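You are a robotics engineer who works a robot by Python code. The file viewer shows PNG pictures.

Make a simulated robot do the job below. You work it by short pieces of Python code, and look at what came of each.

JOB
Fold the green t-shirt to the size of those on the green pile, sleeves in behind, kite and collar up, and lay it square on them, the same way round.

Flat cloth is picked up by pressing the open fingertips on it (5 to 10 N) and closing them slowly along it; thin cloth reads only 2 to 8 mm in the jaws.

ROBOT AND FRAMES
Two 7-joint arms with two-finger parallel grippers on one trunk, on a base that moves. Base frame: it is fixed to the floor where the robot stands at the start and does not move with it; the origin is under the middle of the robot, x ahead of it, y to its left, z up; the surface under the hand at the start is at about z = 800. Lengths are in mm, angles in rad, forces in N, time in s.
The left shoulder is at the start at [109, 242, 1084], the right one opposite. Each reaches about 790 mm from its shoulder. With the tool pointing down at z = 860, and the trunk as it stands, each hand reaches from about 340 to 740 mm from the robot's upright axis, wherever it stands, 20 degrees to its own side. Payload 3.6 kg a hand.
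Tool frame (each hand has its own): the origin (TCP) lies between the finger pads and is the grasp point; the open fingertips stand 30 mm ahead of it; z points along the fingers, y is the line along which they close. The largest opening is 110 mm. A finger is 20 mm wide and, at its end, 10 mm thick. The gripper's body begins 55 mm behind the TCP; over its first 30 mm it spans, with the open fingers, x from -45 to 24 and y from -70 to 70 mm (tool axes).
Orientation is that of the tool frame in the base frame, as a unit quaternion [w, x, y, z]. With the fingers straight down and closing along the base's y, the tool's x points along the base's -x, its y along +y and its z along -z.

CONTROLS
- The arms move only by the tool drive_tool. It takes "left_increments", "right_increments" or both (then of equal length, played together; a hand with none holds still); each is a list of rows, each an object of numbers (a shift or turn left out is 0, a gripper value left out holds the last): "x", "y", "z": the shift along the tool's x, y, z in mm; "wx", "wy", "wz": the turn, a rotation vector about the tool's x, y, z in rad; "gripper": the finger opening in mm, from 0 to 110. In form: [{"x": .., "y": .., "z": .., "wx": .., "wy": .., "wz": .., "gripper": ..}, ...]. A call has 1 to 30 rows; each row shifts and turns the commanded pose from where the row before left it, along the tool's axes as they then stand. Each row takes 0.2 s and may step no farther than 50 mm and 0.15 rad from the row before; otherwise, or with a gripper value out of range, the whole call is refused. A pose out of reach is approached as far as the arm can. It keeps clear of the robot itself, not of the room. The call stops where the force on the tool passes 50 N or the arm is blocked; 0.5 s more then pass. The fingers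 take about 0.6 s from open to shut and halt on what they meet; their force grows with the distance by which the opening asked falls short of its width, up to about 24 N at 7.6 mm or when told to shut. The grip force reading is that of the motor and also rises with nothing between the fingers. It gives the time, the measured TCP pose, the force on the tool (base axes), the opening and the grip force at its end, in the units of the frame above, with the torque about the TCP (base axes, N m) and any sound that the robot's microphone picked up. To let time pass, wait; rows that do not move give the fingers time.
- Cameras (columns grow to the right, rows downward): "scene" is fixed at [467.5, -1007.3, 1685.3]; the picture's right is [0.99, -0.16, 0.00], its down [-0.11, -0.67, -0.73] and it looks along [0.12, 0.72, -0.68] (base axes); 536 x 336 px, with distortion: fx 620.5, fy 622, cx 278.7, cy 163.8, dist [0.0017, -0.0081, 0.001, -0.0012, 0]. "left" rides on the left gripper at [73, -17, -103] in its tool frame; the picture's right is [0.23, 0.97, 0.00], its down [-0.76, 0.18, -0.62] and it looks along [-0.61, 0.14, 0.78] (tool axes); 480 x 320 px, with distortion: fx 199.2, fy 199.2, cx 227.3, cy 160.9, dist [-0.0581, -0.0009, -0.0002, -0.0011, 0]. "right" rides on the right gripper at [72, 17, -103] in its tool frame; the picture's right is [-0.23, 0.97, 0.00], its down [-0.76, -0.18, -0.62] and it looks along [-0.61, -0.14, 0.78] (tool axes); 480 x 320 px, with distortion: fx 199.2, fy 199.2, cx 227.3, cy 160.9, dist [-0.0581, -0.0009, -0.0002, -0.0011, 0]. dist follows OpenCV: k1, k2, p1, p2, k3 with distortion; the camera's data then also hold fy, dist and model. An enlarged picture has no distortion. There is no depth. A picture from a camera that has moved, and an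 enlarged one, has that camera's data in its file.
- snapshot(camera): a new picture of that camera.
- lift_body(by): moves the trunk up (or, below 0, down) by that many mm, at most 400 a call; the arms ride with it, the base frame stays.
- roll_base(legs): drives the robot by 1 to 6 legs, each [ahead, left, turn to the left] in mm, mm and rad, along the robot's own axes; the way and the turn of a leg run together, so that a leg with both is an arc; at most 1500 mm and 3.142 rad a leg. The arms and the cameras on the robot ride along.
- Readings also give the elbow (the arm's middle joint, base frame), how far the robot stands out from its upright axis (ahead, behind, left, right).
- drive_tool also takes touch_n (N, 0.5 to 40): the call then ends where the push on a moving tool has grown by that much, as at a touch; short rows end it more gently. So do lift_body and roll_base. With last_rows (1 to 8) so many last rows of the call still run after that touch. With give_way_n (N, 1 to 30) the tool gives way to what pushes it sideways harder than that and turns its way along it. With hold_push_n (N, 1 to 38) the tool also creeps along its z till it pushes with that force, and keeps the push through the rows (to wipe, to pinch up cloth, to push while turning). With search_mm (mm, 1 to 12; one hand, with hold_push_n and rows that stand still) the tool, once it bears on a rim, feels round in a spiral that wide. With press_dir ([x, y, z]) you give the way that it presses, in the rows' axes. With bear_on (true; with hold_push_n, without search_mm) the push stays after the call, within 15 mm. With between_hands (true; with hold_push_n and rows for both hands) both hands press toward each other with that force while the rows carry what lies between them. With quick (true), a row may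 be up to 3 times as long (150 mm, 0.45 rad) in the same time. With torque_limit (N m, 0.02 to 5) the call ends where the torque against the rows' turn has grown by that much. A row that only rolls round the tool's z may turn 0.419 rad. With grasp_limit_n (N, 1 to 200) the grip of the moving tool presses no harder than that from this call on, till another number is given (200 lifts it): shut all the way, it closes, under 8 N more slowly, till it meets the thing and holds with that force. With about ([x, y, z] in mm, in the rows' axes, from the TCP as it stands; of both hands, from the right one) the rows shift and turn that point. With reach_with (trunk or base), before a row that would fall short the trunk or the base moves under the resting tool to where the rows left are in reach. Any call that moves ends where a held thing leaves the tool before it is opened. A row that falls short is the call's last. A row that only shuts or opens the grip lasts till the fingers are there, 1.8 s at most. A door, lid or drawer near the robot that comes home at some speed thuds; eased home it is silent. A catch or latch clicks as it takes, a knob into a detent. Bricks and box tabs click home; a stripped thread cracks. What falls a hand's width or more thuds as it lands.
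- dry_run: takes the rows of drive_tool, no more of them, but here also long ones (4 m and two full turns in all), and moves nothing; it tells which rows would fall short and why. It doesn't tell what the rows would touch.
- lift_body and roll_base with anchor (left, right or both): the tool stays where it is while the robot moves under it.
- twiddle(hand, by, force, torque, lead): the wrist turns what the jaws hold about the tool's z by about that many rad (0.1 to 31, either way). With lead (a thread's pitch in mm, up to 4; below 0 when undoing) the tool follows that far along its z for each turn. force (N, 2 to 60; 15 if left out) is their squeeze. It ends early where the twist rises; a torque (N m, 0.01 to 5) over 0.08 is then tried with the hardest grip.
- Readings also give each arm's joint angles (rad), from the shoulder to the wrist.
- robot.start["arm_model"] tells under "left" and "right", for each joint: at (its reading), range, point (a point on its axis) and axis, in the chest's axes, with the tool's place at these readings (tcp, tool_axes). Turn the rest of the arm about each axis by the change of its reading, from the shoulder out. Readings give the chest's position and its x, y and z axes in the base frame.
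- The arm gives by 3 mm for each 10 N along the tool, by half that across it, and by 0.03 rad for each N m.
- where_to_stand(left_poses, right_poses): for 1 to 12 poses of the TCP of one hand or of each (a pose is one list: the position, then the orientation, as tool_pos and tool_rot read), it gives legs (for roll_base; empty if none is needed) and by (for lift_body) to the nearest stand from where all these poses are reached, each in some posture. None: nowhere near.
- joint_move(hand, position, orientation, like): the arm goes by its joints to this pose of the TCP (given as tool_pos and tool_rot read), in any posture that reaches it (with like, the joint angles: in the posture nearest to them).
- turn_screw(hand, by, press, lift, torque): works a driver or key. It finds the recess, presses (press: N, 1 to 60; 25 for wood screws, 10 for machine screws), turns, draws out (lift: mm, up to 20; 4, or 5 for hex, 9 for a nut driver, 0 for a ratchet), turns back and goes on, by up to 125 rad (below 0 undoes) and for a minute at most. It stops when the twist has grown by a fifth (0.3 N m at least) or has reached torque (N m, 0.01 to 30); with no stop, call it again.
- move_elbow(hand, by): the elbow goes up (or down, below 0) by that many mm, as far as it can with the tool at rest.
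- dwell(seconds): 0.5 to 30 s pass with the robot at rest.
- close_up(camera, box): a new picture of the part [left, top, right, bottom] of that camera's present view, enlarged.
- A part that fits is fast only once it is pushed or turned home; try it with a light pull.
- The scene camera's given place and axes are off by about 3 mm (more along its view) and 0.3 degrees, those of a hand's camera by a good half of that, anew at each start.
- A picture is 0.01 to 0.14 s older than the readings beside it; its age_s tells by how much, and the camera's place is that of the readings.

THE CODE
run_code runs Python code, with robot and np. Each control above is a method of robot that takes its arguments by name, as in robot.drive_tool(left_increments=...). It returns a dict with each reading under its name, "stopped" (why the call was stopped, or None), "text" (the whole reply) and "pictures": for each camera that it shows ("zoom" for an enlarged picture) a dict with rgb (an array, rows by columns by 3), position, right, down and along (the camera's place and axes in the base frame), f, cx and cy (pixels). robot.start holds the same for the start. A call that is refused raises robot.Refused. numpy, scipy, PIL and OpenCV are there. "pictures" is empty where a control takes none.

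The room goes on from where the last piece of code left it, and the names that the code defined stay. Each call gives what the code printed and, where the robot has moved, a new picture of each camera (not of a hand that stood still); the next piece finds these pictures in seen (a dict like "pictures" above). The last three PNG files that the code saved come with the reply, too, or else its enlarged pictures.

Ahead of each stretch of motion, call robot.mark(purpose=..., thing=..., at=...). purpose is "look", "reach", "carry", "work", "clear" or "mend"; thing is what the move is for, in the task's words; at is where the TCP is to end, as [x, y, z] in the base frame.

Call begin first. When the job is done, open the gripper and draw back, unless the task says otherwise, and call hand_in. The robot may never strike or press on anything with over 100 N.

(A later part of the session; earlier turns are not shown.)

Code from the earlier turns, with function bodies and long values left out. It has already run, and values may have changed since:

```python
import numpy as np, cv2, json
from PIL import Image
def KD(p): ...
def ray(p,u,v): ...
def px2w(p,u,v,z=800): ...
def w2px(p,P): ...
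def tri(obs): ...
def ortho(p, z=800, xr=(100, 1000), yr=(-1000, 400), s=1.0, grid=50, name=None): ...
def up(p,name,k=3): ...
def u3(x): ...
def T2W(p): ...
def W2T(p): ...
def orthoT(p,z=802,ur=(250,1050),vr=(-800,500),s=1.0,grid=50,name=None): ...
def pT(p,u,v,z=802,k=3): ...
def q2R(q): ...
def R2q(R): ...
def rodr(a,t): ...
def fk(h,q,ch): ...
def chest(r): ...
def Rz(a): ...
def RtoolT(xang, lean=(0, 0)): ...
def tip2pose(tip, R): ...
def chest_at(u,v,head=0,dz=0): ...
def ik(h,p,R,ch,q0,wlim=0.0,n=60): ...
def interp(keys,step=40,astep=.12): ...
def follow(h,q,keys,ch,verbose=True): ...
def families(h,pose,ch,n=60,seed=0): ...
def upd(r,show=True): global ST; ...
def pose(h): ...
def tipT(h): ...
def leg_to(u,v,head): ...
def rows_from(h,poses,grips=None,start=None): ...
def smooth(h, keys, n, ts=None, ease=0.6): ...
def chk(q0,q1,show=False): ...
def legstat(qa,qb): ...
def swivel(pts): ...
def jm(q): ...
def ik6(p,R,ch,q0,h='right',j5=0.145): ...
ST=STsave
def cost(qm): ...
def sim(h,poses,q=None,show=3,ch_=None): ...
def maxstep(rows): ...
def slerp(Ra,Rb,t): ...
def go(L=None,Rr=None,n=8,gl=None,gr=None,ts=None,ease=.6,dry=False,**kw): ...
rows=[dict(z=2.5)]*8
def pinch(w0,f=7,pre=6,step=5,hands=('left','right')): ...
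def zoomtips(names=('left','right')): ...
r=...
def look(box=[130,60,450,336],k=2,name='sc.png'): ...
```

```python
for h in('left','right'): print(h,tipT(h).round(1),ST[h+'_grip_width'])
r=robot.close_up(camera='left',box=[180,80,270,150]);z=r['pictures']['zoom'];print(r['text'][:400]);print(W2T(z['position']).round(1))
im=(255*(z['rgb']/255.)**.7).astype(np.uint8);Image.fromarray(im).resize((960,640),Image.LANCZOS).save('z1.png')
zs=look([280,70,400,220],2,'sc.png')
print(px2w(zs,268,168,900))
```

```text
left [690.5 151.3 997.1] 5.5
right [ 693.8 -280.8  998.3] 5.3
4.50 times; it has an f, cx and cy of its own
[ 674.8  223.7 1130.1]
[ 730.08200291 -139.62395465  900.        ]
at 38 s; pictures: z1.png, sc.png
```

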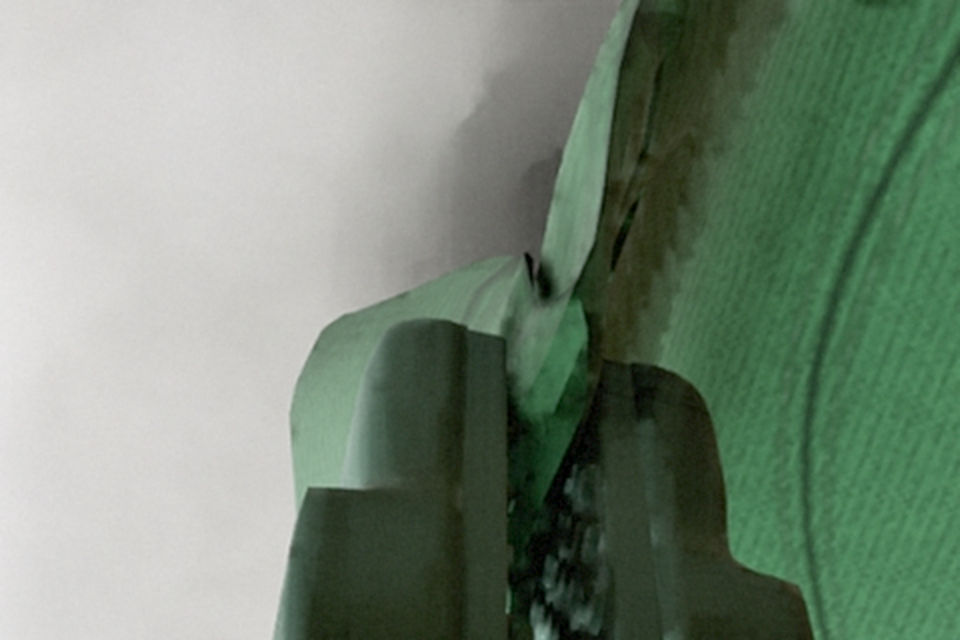

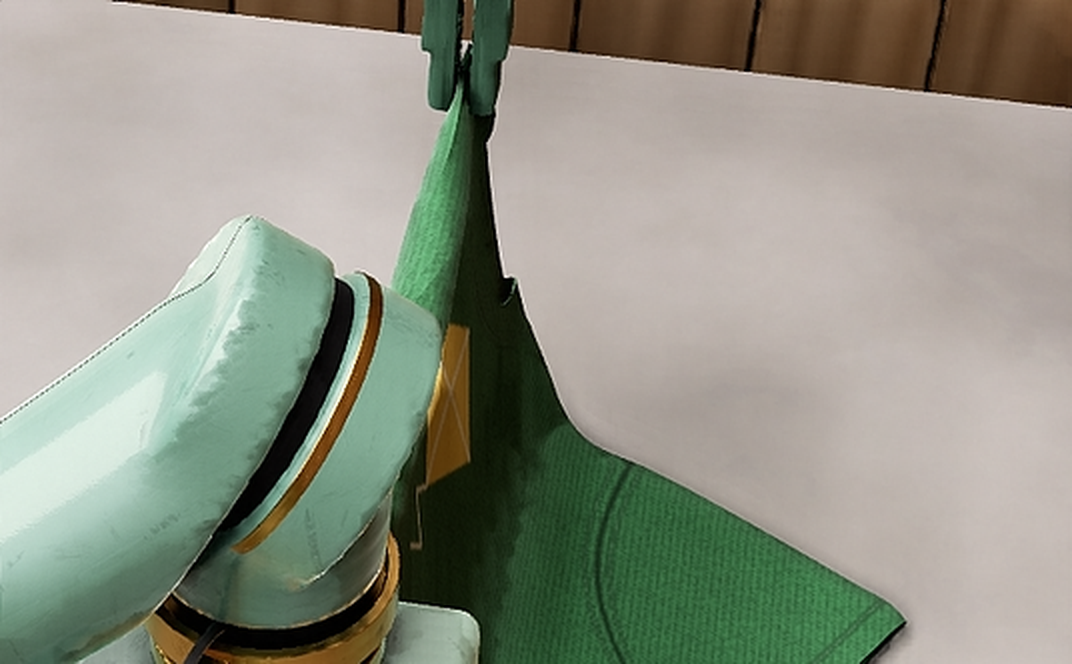

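```python
robot.mark(purpose='work',thing='green t-shirt, fold the near side under',at=T2W([480,152,842]).round().tolist())
def keys(v,xa,du,dz): return [([652+du,v,958+dz],RtoolT(xa,(5,0))),([565+du,v,862+dz],RtoolT(xa,(18,0))),([492+du,v,814+dz],RtoolT(xa,(25,0)))]
r=go(keys(152,90,0,0),keys(-280,-90,3,2),n=22,gl=0,gr=0,ease=.5)
if r: look();zoomtips()
```

```text
t 42.7 stopped None
  left tip [493.3 152.3 813. ] zdir [ 0.42  0.01 -0.91] xdir [-0.    1.    0.01] F [ 0.1 -0.3  0.3] w 5.5 gf 2.8 q [ 1.32  1.02 -1.35  2.51  1.46 -1.95  0.49]
  right tip [ 494.7 -279.4  816.6] zdir [ 0.42 -0.   -0.91] xdir [-0. -1.  0.] F [-0.2  0.3  0.1] w 5.3 gf 2.6 q [ 1.18  1.03 -1.17  2.5   1.48 -2.    0.42]
at 43 s; pictures: scene, right, left, sc.png, tips.png
```

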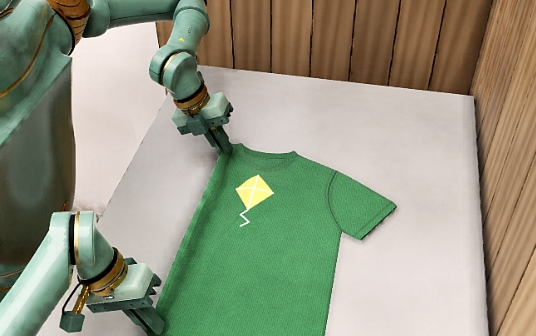

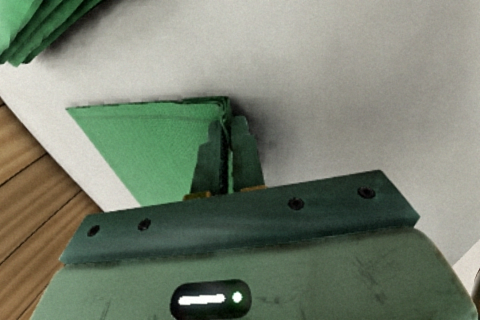

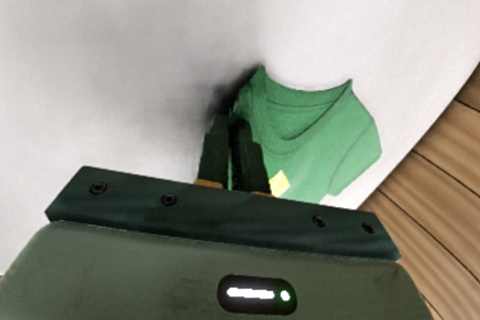

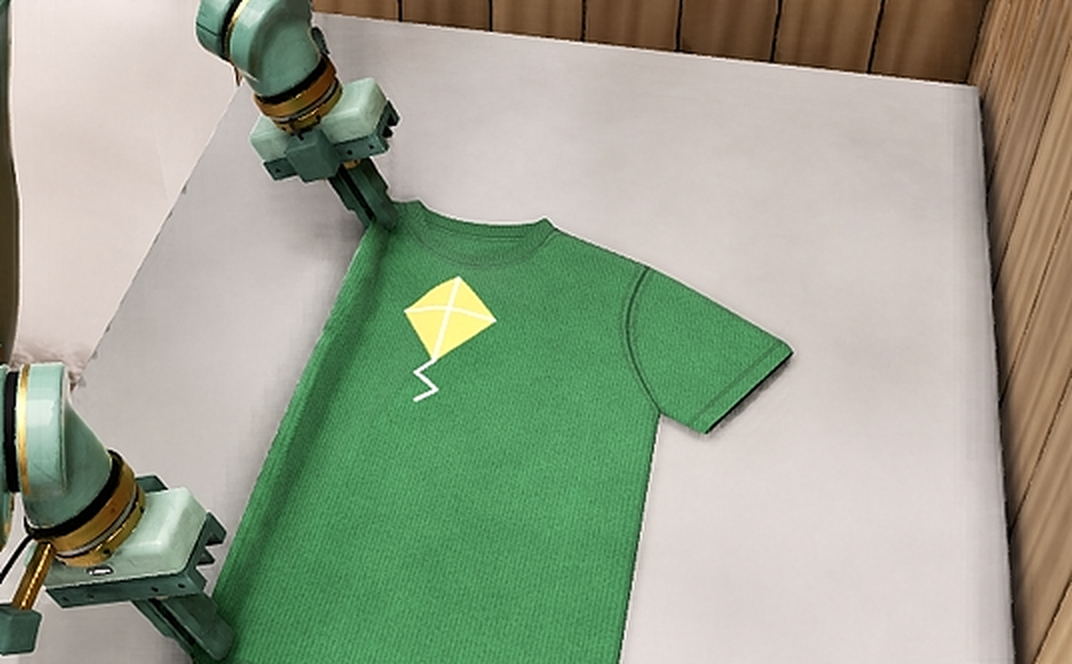

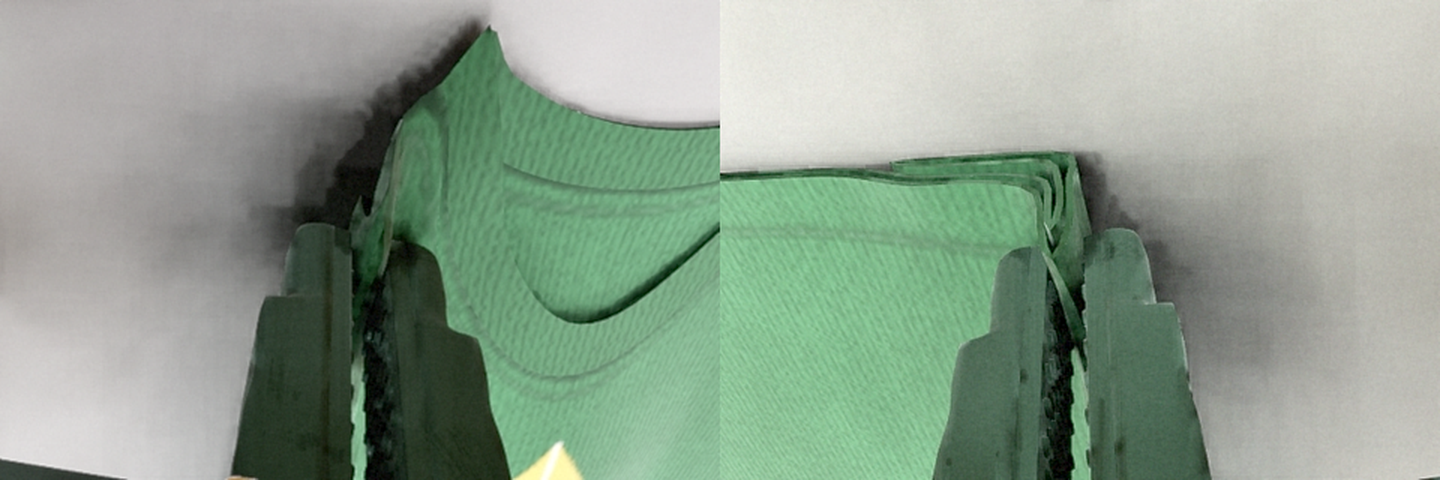

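```python
zs=look();print('kite',pT(zs,458,277,806,2),pT(zs,436,358,806,2),'armpit',pT(zs,659,414,802,2),'side',pT(zs,619,660,802,2))
uc=pT(zs,458,277,806,2)[0]
robot.mark(purpose='clear',thing='green t-shirt, near fold',at=T2W([478,152,895]).round().tolist())
rows=[dict(gripper=14.),dict(gripper=24.)]
r=upd(robot.drive_tool(left_increments=rows,right_increments=rows),False)
robot.mark(purpose='reach',thing='green t-shirt, far fold line',at=T2W([uc+99,150,900]).round().tolist())
def keys(v,xa,du): return [([480+du,v,830],RtoolT(xa,(19,0))),([482+du,v,868],RtoolT(xa,(14,0))),([580+du,v,900],RtoolT(xa,(6,0))),([uc+98+du,v,870],RtoolT(xa))]
g=[24]*6+[30,36,42,50]+[50]*8
r=go(keys(151,90,0),keys(-279,-90,3),n=18,gl=g,gr=g,ts=[.16,.33,.66,1],ease=.4)
if r:
    look();orthoT(r['pictures']['left'],z=804,ur=(400,900),vr=(-100,280),s=2,name='o1.png');orthoT(r['pictures']['right'],z=804,ur=(400,900),vr=(-400,-100),s=2,name='o2.png')
```

```text
kite [570.7 113.5 806. ] [574.2  18.3 806. ] armpit [757.1  -1.7 802. ] side [ 758.  -223.2  802. ]
t 52.6 stopped None
  left tip [667.7 151.3 869.3] zdir [ 0. -0. -1.] xdir [ 0.  1. -0.] F [-0.6  0.1  0.4] w 49.8 gf 0.1 q [ 1.63  0.58 -1.24  1.39  2.14 -2.2  -0.03]
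  right tip [ 671.6 -278.3  870.4] zdir [ 0. -0. -1.] xdir [ 0. -1.  0.] F [0.3 0.2 0.3] w 50.3 gf 0.0 q [ 1.57  0.55 -1.12  1.35  2.12 -2.3  -0.02]
Traceback (most recent call last):
  File "code36", line 12, in <module>
    look();orthoT(r['pictures']['left'],z=804,ur=(400,900),vr=(-100,280),s=2,name='o1.png');orthoT(r['pictures']['right'],z=804,ur=(400,900),vr=(-400,-100),s=2,name='o2.png')
                  ~~~~~~~~~~~~~^^^^^^^^
KeyError: 'left'
at 53 s; pictures: scene, right, left, sc.png
```

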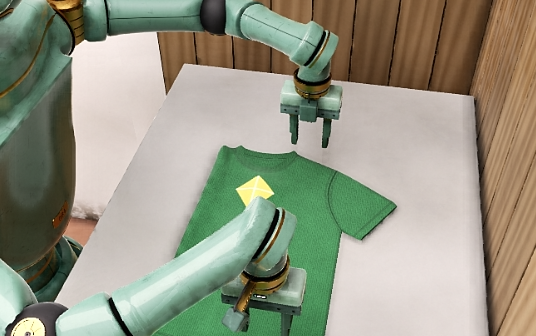

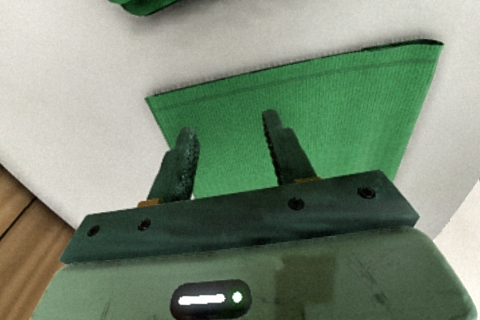

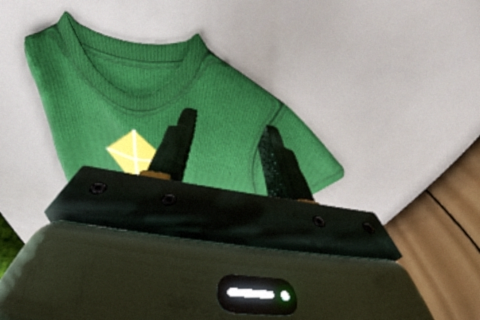

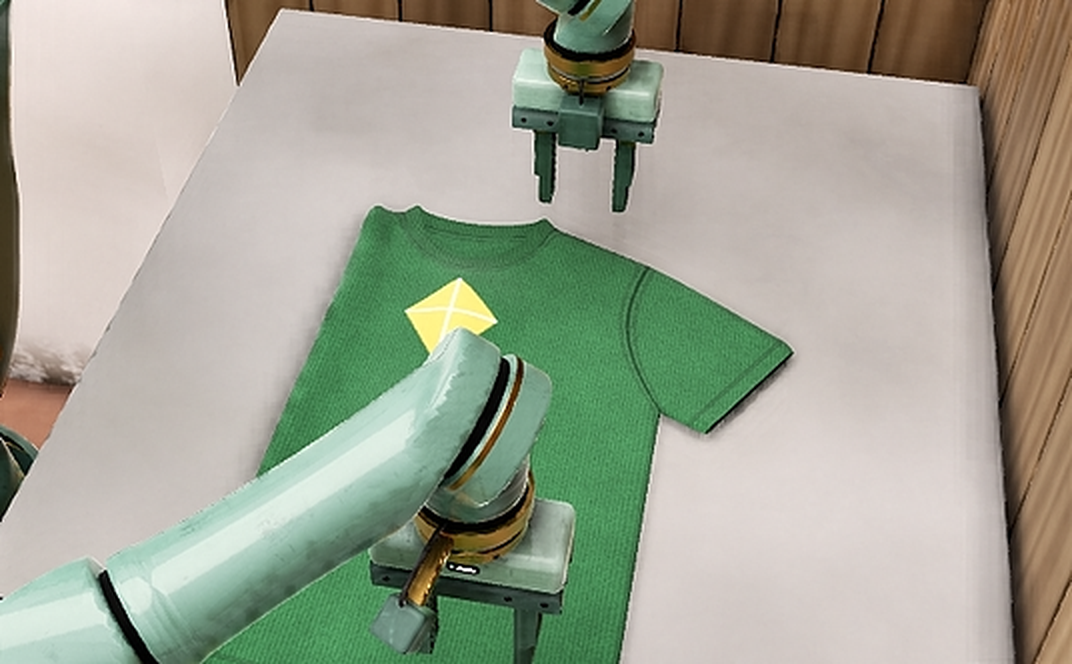

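```python
PL,PR=seen['left'],seen['right']
orthoT(PL,z=806,ur=(420,900),vr=(-50,280),s=2,name='o1.png');orthoT(PR,z=806,ur=(420,900),vr=(-400,-100),s=2,name='o2.png')
z=robot.close_up(camera='right',box=[340,10,460,90])['pictures']['zoom'];up(z,'z1.png',2)
```

```text
at 53 s; pictures: o1.png, o2.png, z1.png
```

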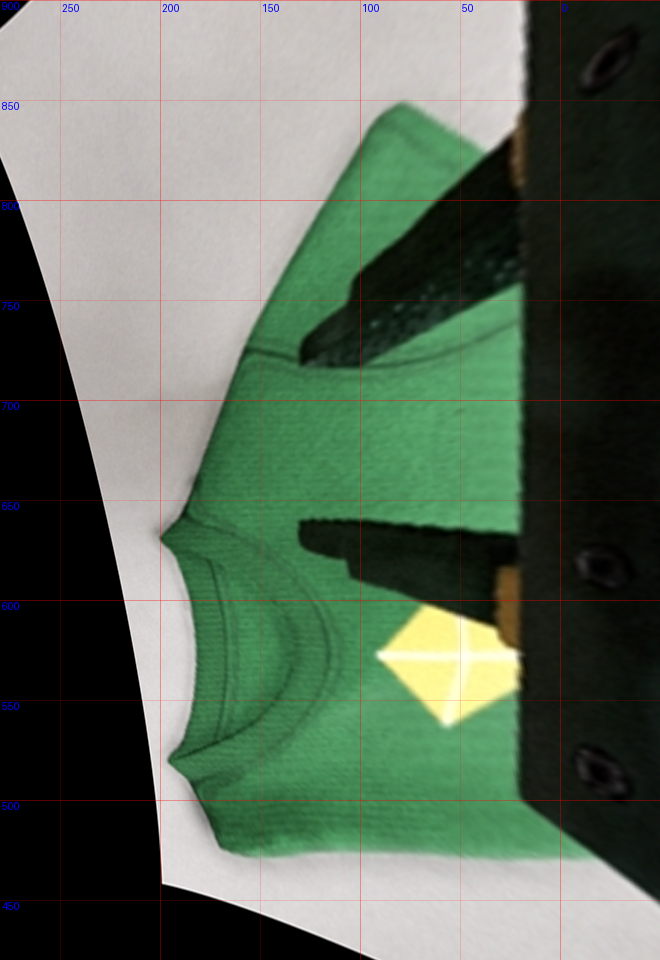

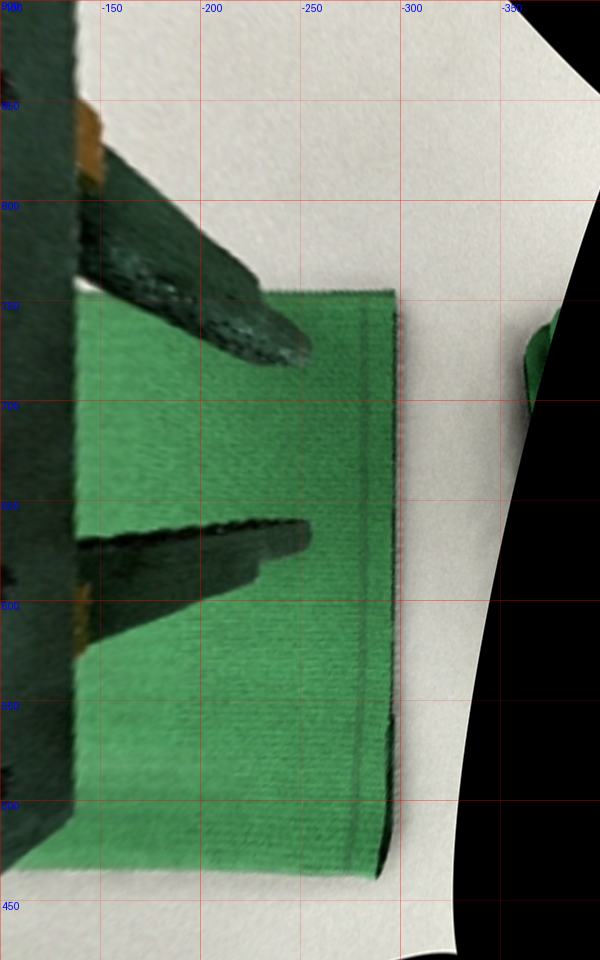

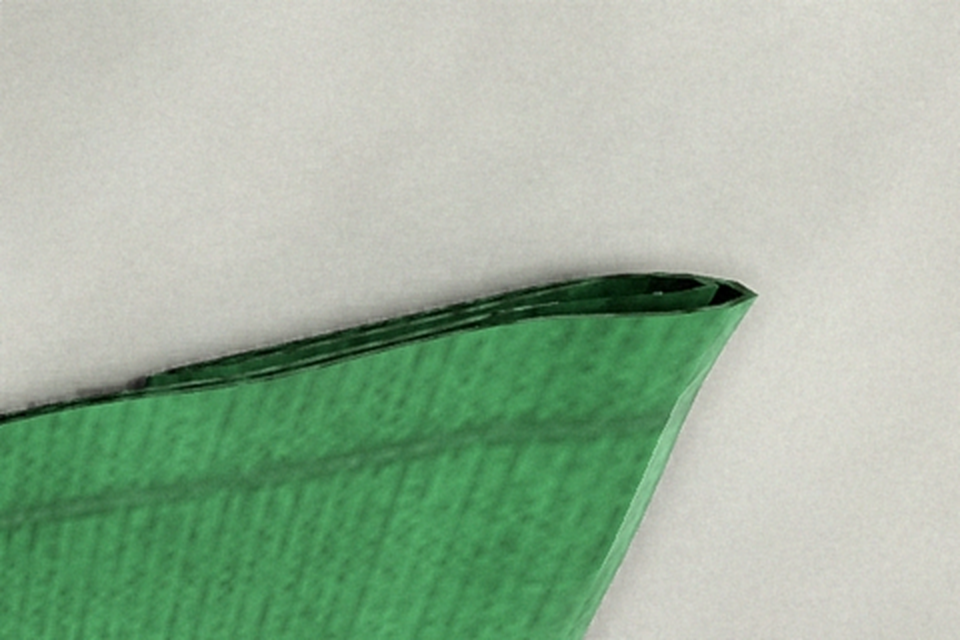

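```python
robot.mark(purpose='reach',thing='green t-shirt, far fold line',at=T2W([673,150,832]).round().tolist())
r=go([([673,150,808],RtoolT(90))],[([671,-277,810],RtoolT(-90))],n=6)
rows=[dict(z=2.5)]*5
r=upd(robot.drive_tool(left_increments=rows,right_increments=rows,touch_n=3))
robot.mark(purpose='work',thing='green t-shirt, pinch the far fold line',at=ST['left_tool_pos'])
r=pinch(50,pre=3)
zoomtips()
```

```text
t 54.3 stopped None
  left tip [672.5 149.2 809.2] zdir [ 0. -0. -1.] xdir [-0.  1. -0.] F [0.1 0.3 0.4] w 49.8 gf 0.2 q [ 1.5   0.55 -1.21  1.34  1.97 -2.07 -0.13]
  right tip [ 671.2 -277.4  809.2] zdir [ 0. -0. -1.] xdir [ 0. -1.  0.] F [0.  0.2 0.2] w 50.3 gf 0.0 q [ 1.44  0.53 -1.09  1.34  1.94 -2.17 -0.12]
t 55.7 stopped stopped in row 5 (right hand): the force on the tool changed by as much as was asked; the commanded pose now lies on the row's line, as far along as the tool got
  left tip [672.8 149.4 801.8] zdir [ 0. -0. -1.] xdir [-0.  1. -0.] F [-0.   0.3  0.4] w 49.8 gf 0.1 q [ 1.49  0.55 -1.21  1.34  1.95 -2.06 -0.15]
  right tip [ 671.  -277.4  803.6] zdir [ 0. -0. -1.] xdir [ 0. -1.  0.] F [ 0.4 -0.1  1. ] w 50.2 gf 0.0 q [ 1.42  0.53 -1.09  1.34  1.92 -2.16 -0.13]
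t 65.4 stopped None
  left tip [673.  149.1 800.1] zdir [ 0. -0. -1.] xdir [-0.  1. -0.] F [-0.3  0.4  7. ] w 6.2 gf 5.6 q [ 1.48  0.54 -1.21  1.33  1.94 -2.05 -0.15]
  right tip [ 670.9 -276.8  802.4] zdir [ 0. -0. -1.] xdir [-0. -1.  0.] F [-0.7 -0.3  6.9] w 6.5 gf 4.3 q [ 1.42  0.52 -1.09  1.33  1.92 -2.15 -0.14]
at 65 s; pictures: scene, right, left, tips.png
```

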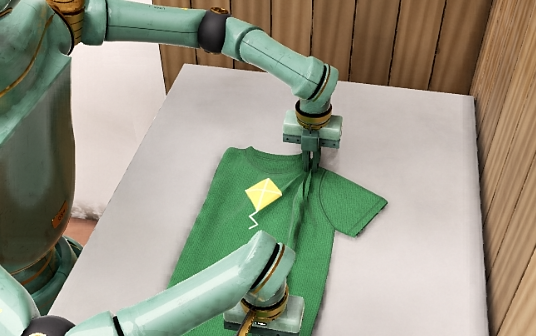

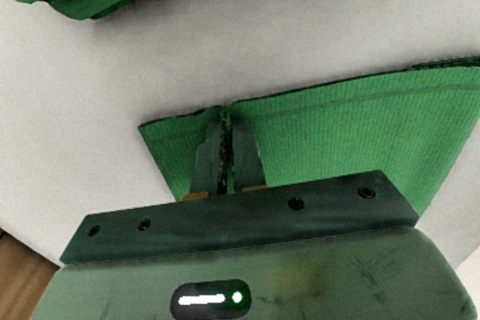

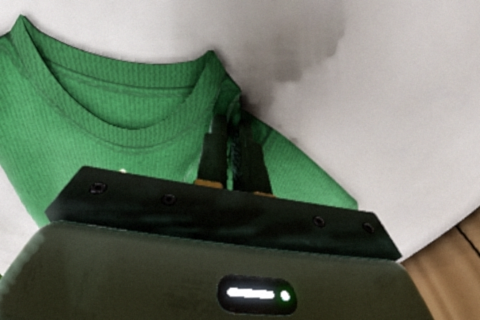

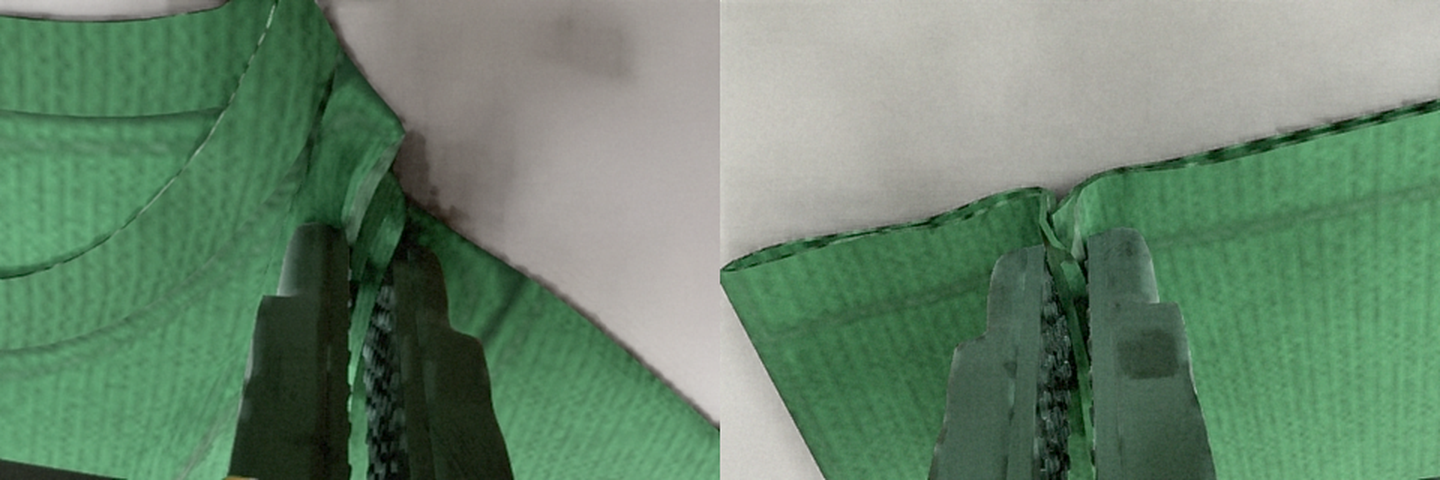

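```python
robot.mark(purpose='work',thing='green t-shirt, fold the far side under',at=T2W([495,152,1015]).round().tolist())
r=go([([652,150,832],RtoolT(90)),([495,151,987],RtoolT(90))],[([650,-278,834],RtoolT(-90)),([491,-279,987],RtoolT(-90))],n=17,gl=0,gr=0)
if r: look();zoomtips()
```

```text
t 69.3 stopped None
  left tip [495.3 151.8 983.3] zdir [-0.  0. -1.] xdir [0. 1. 0.] F [ 0.  -0.1 -0.2] w 6.0 gf 5.0 q [ 2.03  0.9  -1.4   2.11  2.66 -2.24  0.49]
  right tip [ 491.  -280.1  983. ] zdir [ 0.  0. -1.] xdir [-0. -1.  0.] F [0.1 0.3 0.1] w 3.5 gf 23.9 q [ 1.97  0.92 -1.33  2.12  2.69 -2.3   0.52]
at 70 s; pictures: scene, right, left, sc.png, tips.png
```

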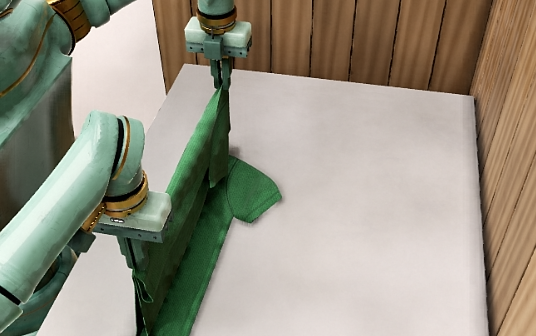

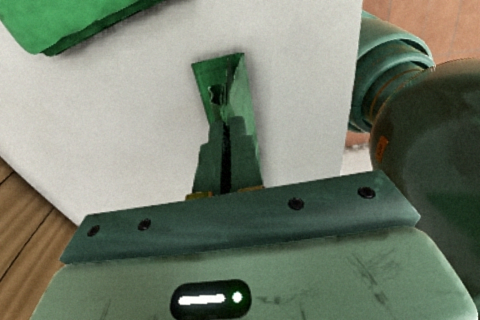

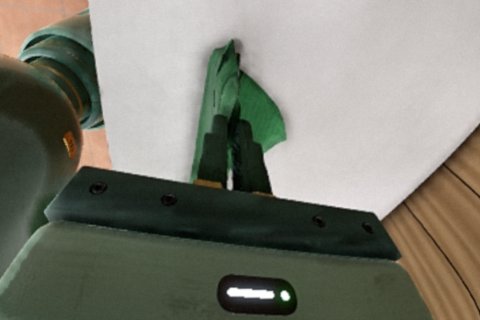

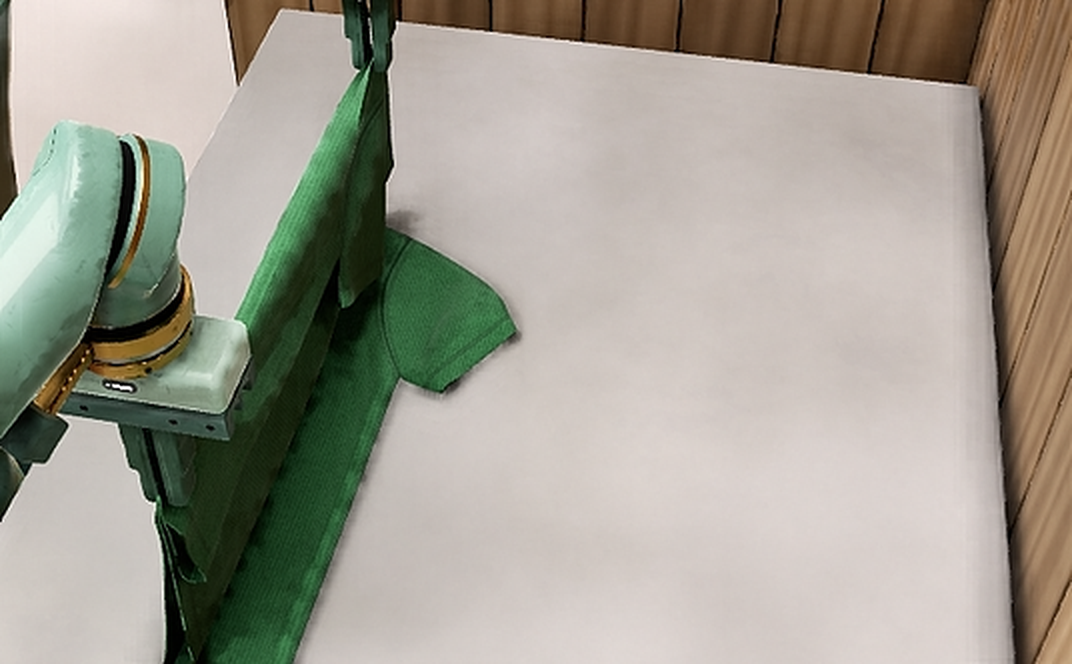

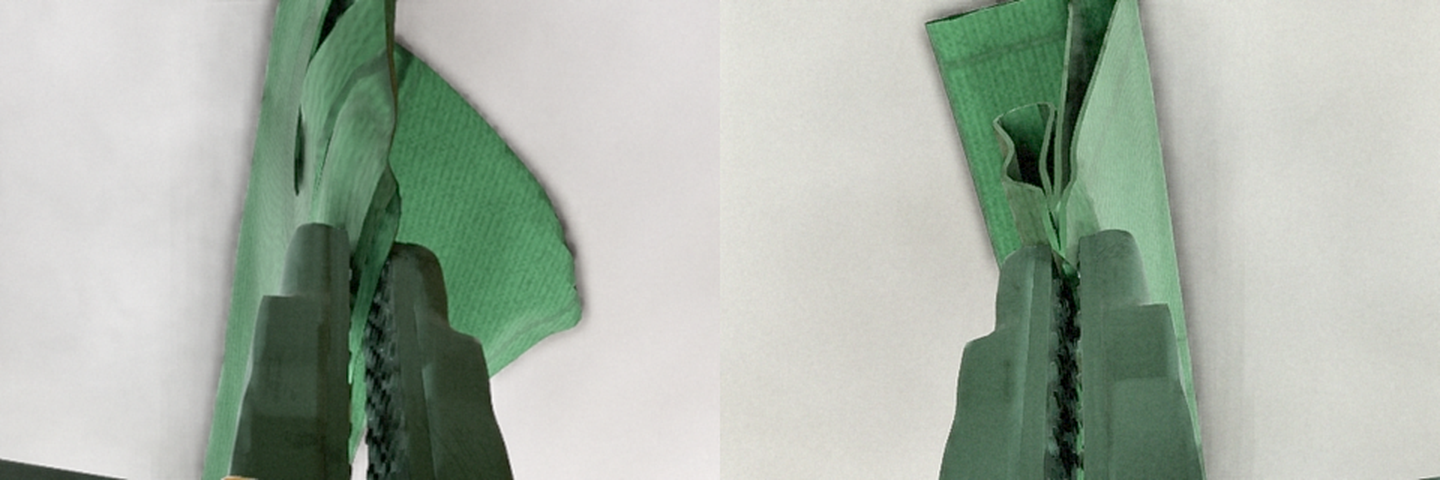

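```python
zs=look();print('flap edge',pT(zs,400,377,803,2),pT(zs,297,660,803,2),'sleeve tip',pT(zs,517,333,805,2))
PR=seen['right'];print('hem flap corner',pT(PR,190.5,64,803,1),'hinge',pT(PR,244,52,806,1))
z=robot.close_up(camera='right',box=[185,70,275,130])['pictures']['zoom'];im=(255*(z['rgb']/255.)**.65).astype(np.uint8);Image.fromarray(im).resize((960,640),Image.LANCZOS).save('z1.png')
z=robot.close_up(camera='scene',box=[100,235,190,336])['pictures']['zoom'];im=(255*(z['rgb']/255.)**.6).astype(np.uint8);Image.fromarray(im).resize((im.shape[1]*2,im.shape[0]*2),Image.LANCZOS).save('z2.png')
```

```text
flap edge [550.2  -4.7 803. ] [ 546.4 -266.4  803. ] sleeve tip [632.4  59.5 805. ]
hem flap corner [ 542.5 -297.9  803. ] hinge [ 463.4 -296.2  806. ]
at 70 s; pictures: sc.png, z1.png, z2.png
```

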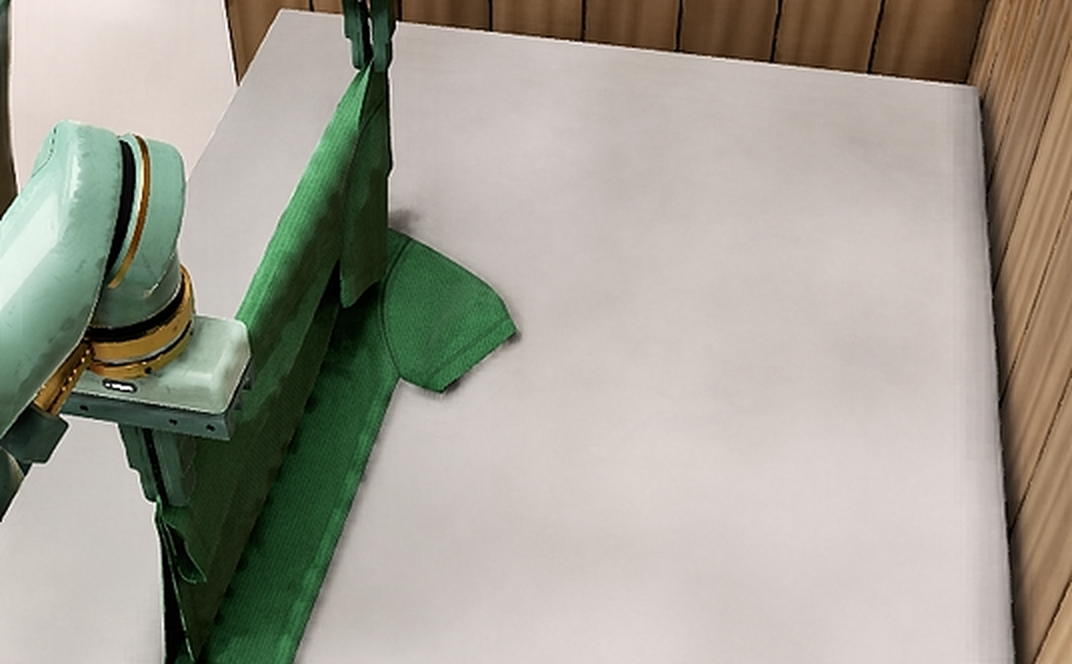

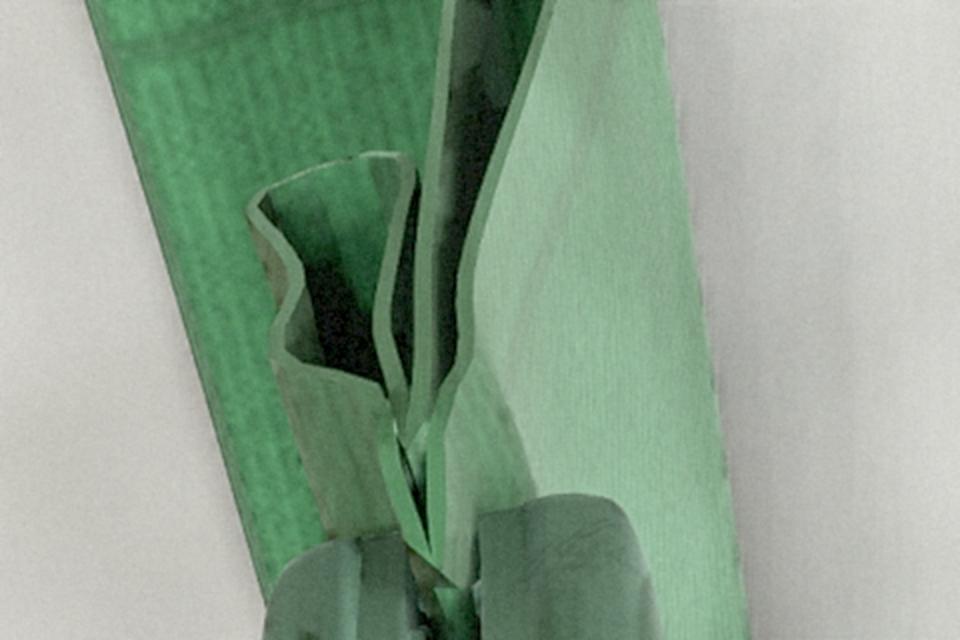

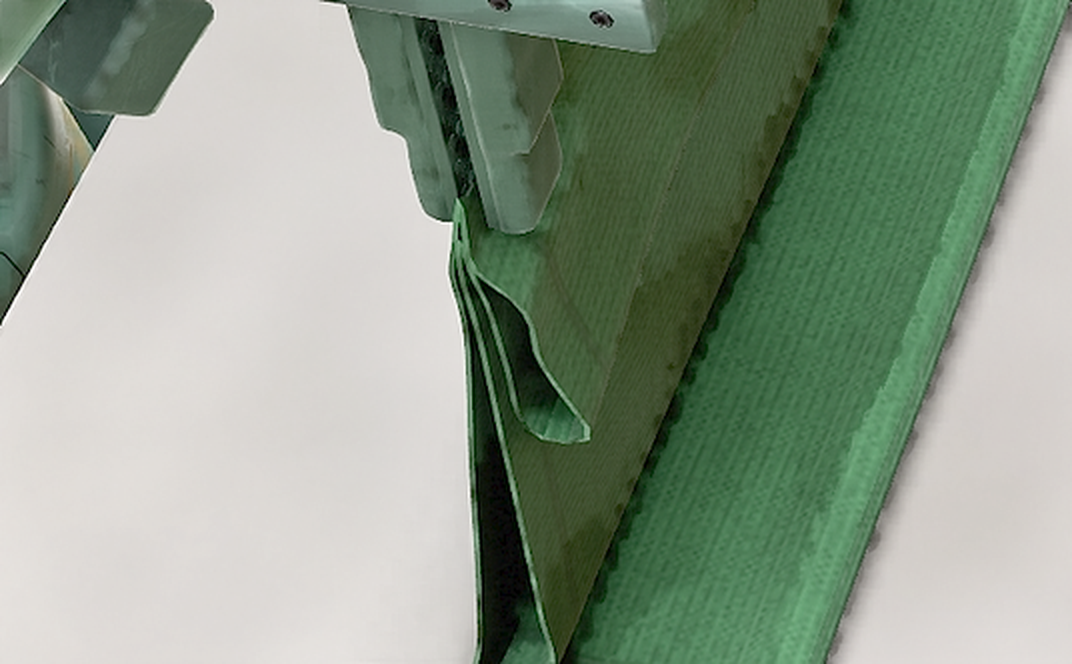

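```python
robot.mark(purpose='work',thing='green t-shirt, fold the far side under',at=T2W([668,152,842]).round().tolist())
def keys(v,xa,dz): return [([548,v,946+dz],RtoolT(xa,(-6,0))),([616,v,868+dz],RtoolT(xa,(-17,0))),([656,v,815+dz],RtoolT(xa,(-23,0)))]
r=go(keys(151,90,0),keys(-279,-90,1),n=22,gl=0,gr=0,ease=.5)
if r: look();zoomtips()
```

```text
t 75.1 stopped None
  left tip [655.6 150.1 815.2] zdir [-0.39 -0.   -0.92] xdir [-0.  1. -0.] F [-0.  -0.2  0.4] w 4.8 gf 24.3 q [ 1.64  0.32 -1.4   0.79  2.48 -2.42 -0.16]
  right tip [ 656.  -277.7  816.4] zdir [-0.39  0.   -0.92] xdir [ 0. -1. -0.] F [-0.2  0.7  0.1] w 3.5 gf 23.8 q [ 1.61  0.31 -1.28  0.77  2.44 -2.51 -0.13]
at 75 s; pictures: scene, right, left, sc.png, tips.png
```

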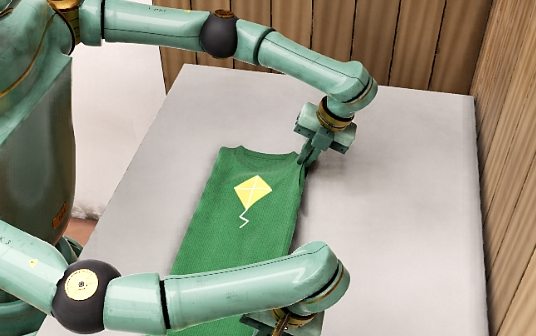

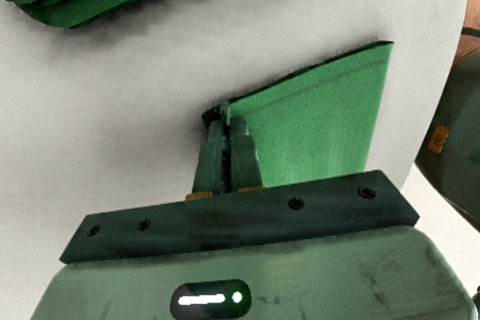

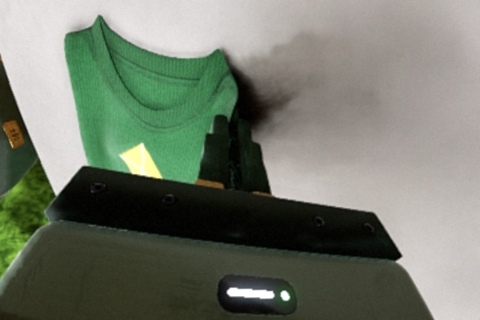

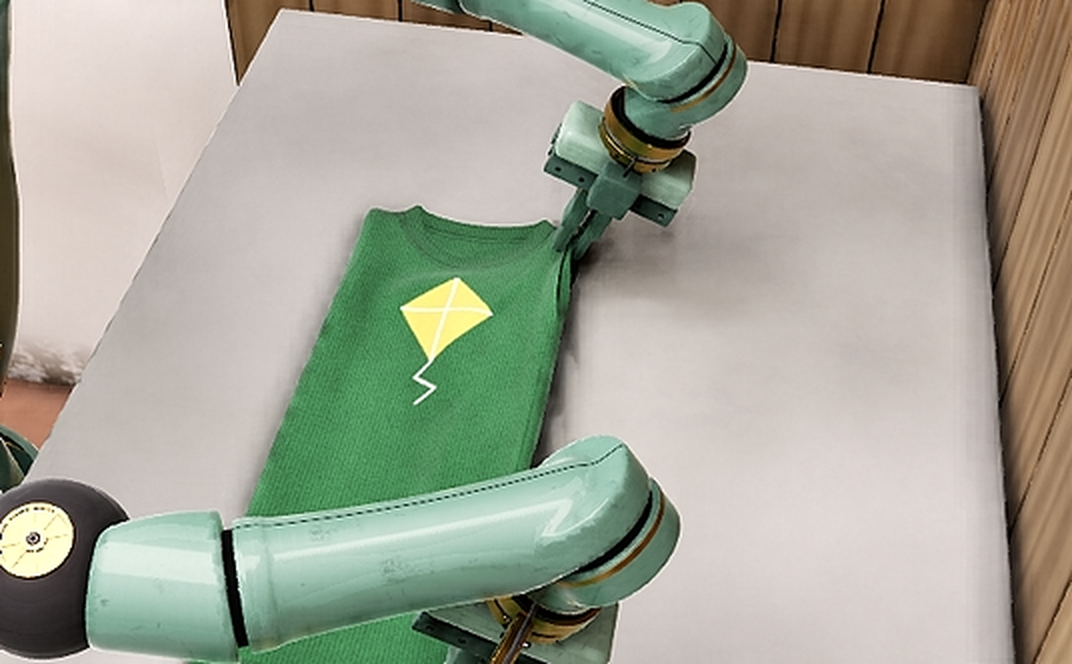

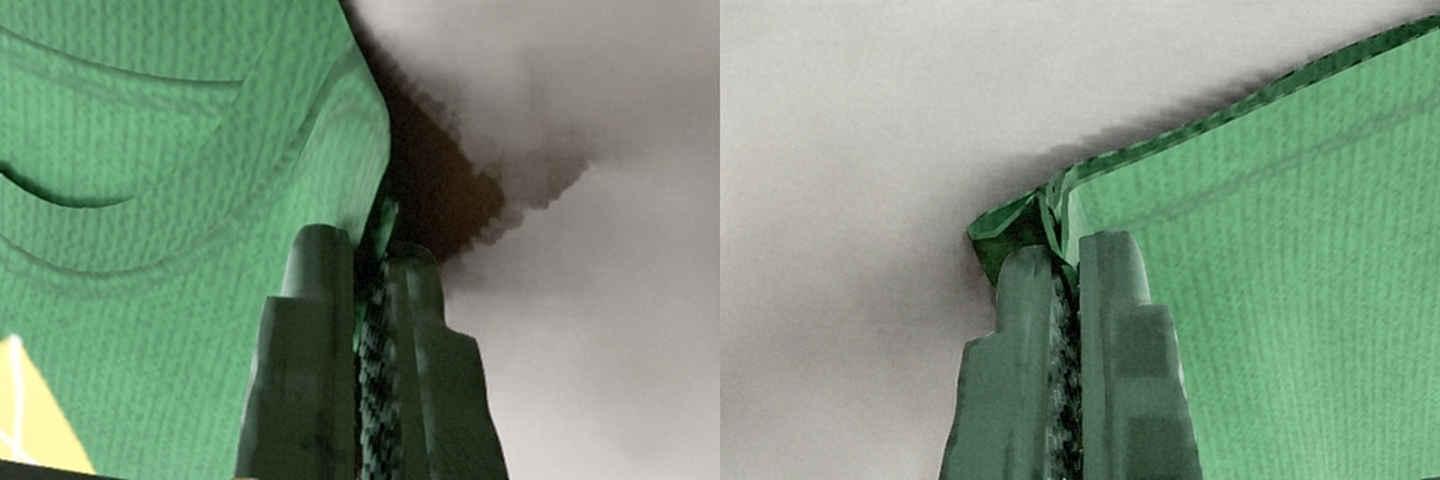

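```python
def zoom(cam,box,name,k=2,g=.65):
    z=robot.close_up(camera=cam,box=box)['pictures']['zoom'];im=(255*(z['rgb']/255.)**g).astype(np.uint8);Image.fromarray(im).resize((im.shape[1]*k,im.shape[0]*k),Image.LANCZOS).save(name);return z
zoom('right',[190,65,290,130],'z1.png');zoom('scene',[260,140,340,260],'z2.png')
orthoT(seen['right'],z=806,ur=(420,760),vr=(-400,-100),s=2.5,name='o2.png')
```

```text
at 75 s; pictures: z1.png, z2.png, o2.png
```

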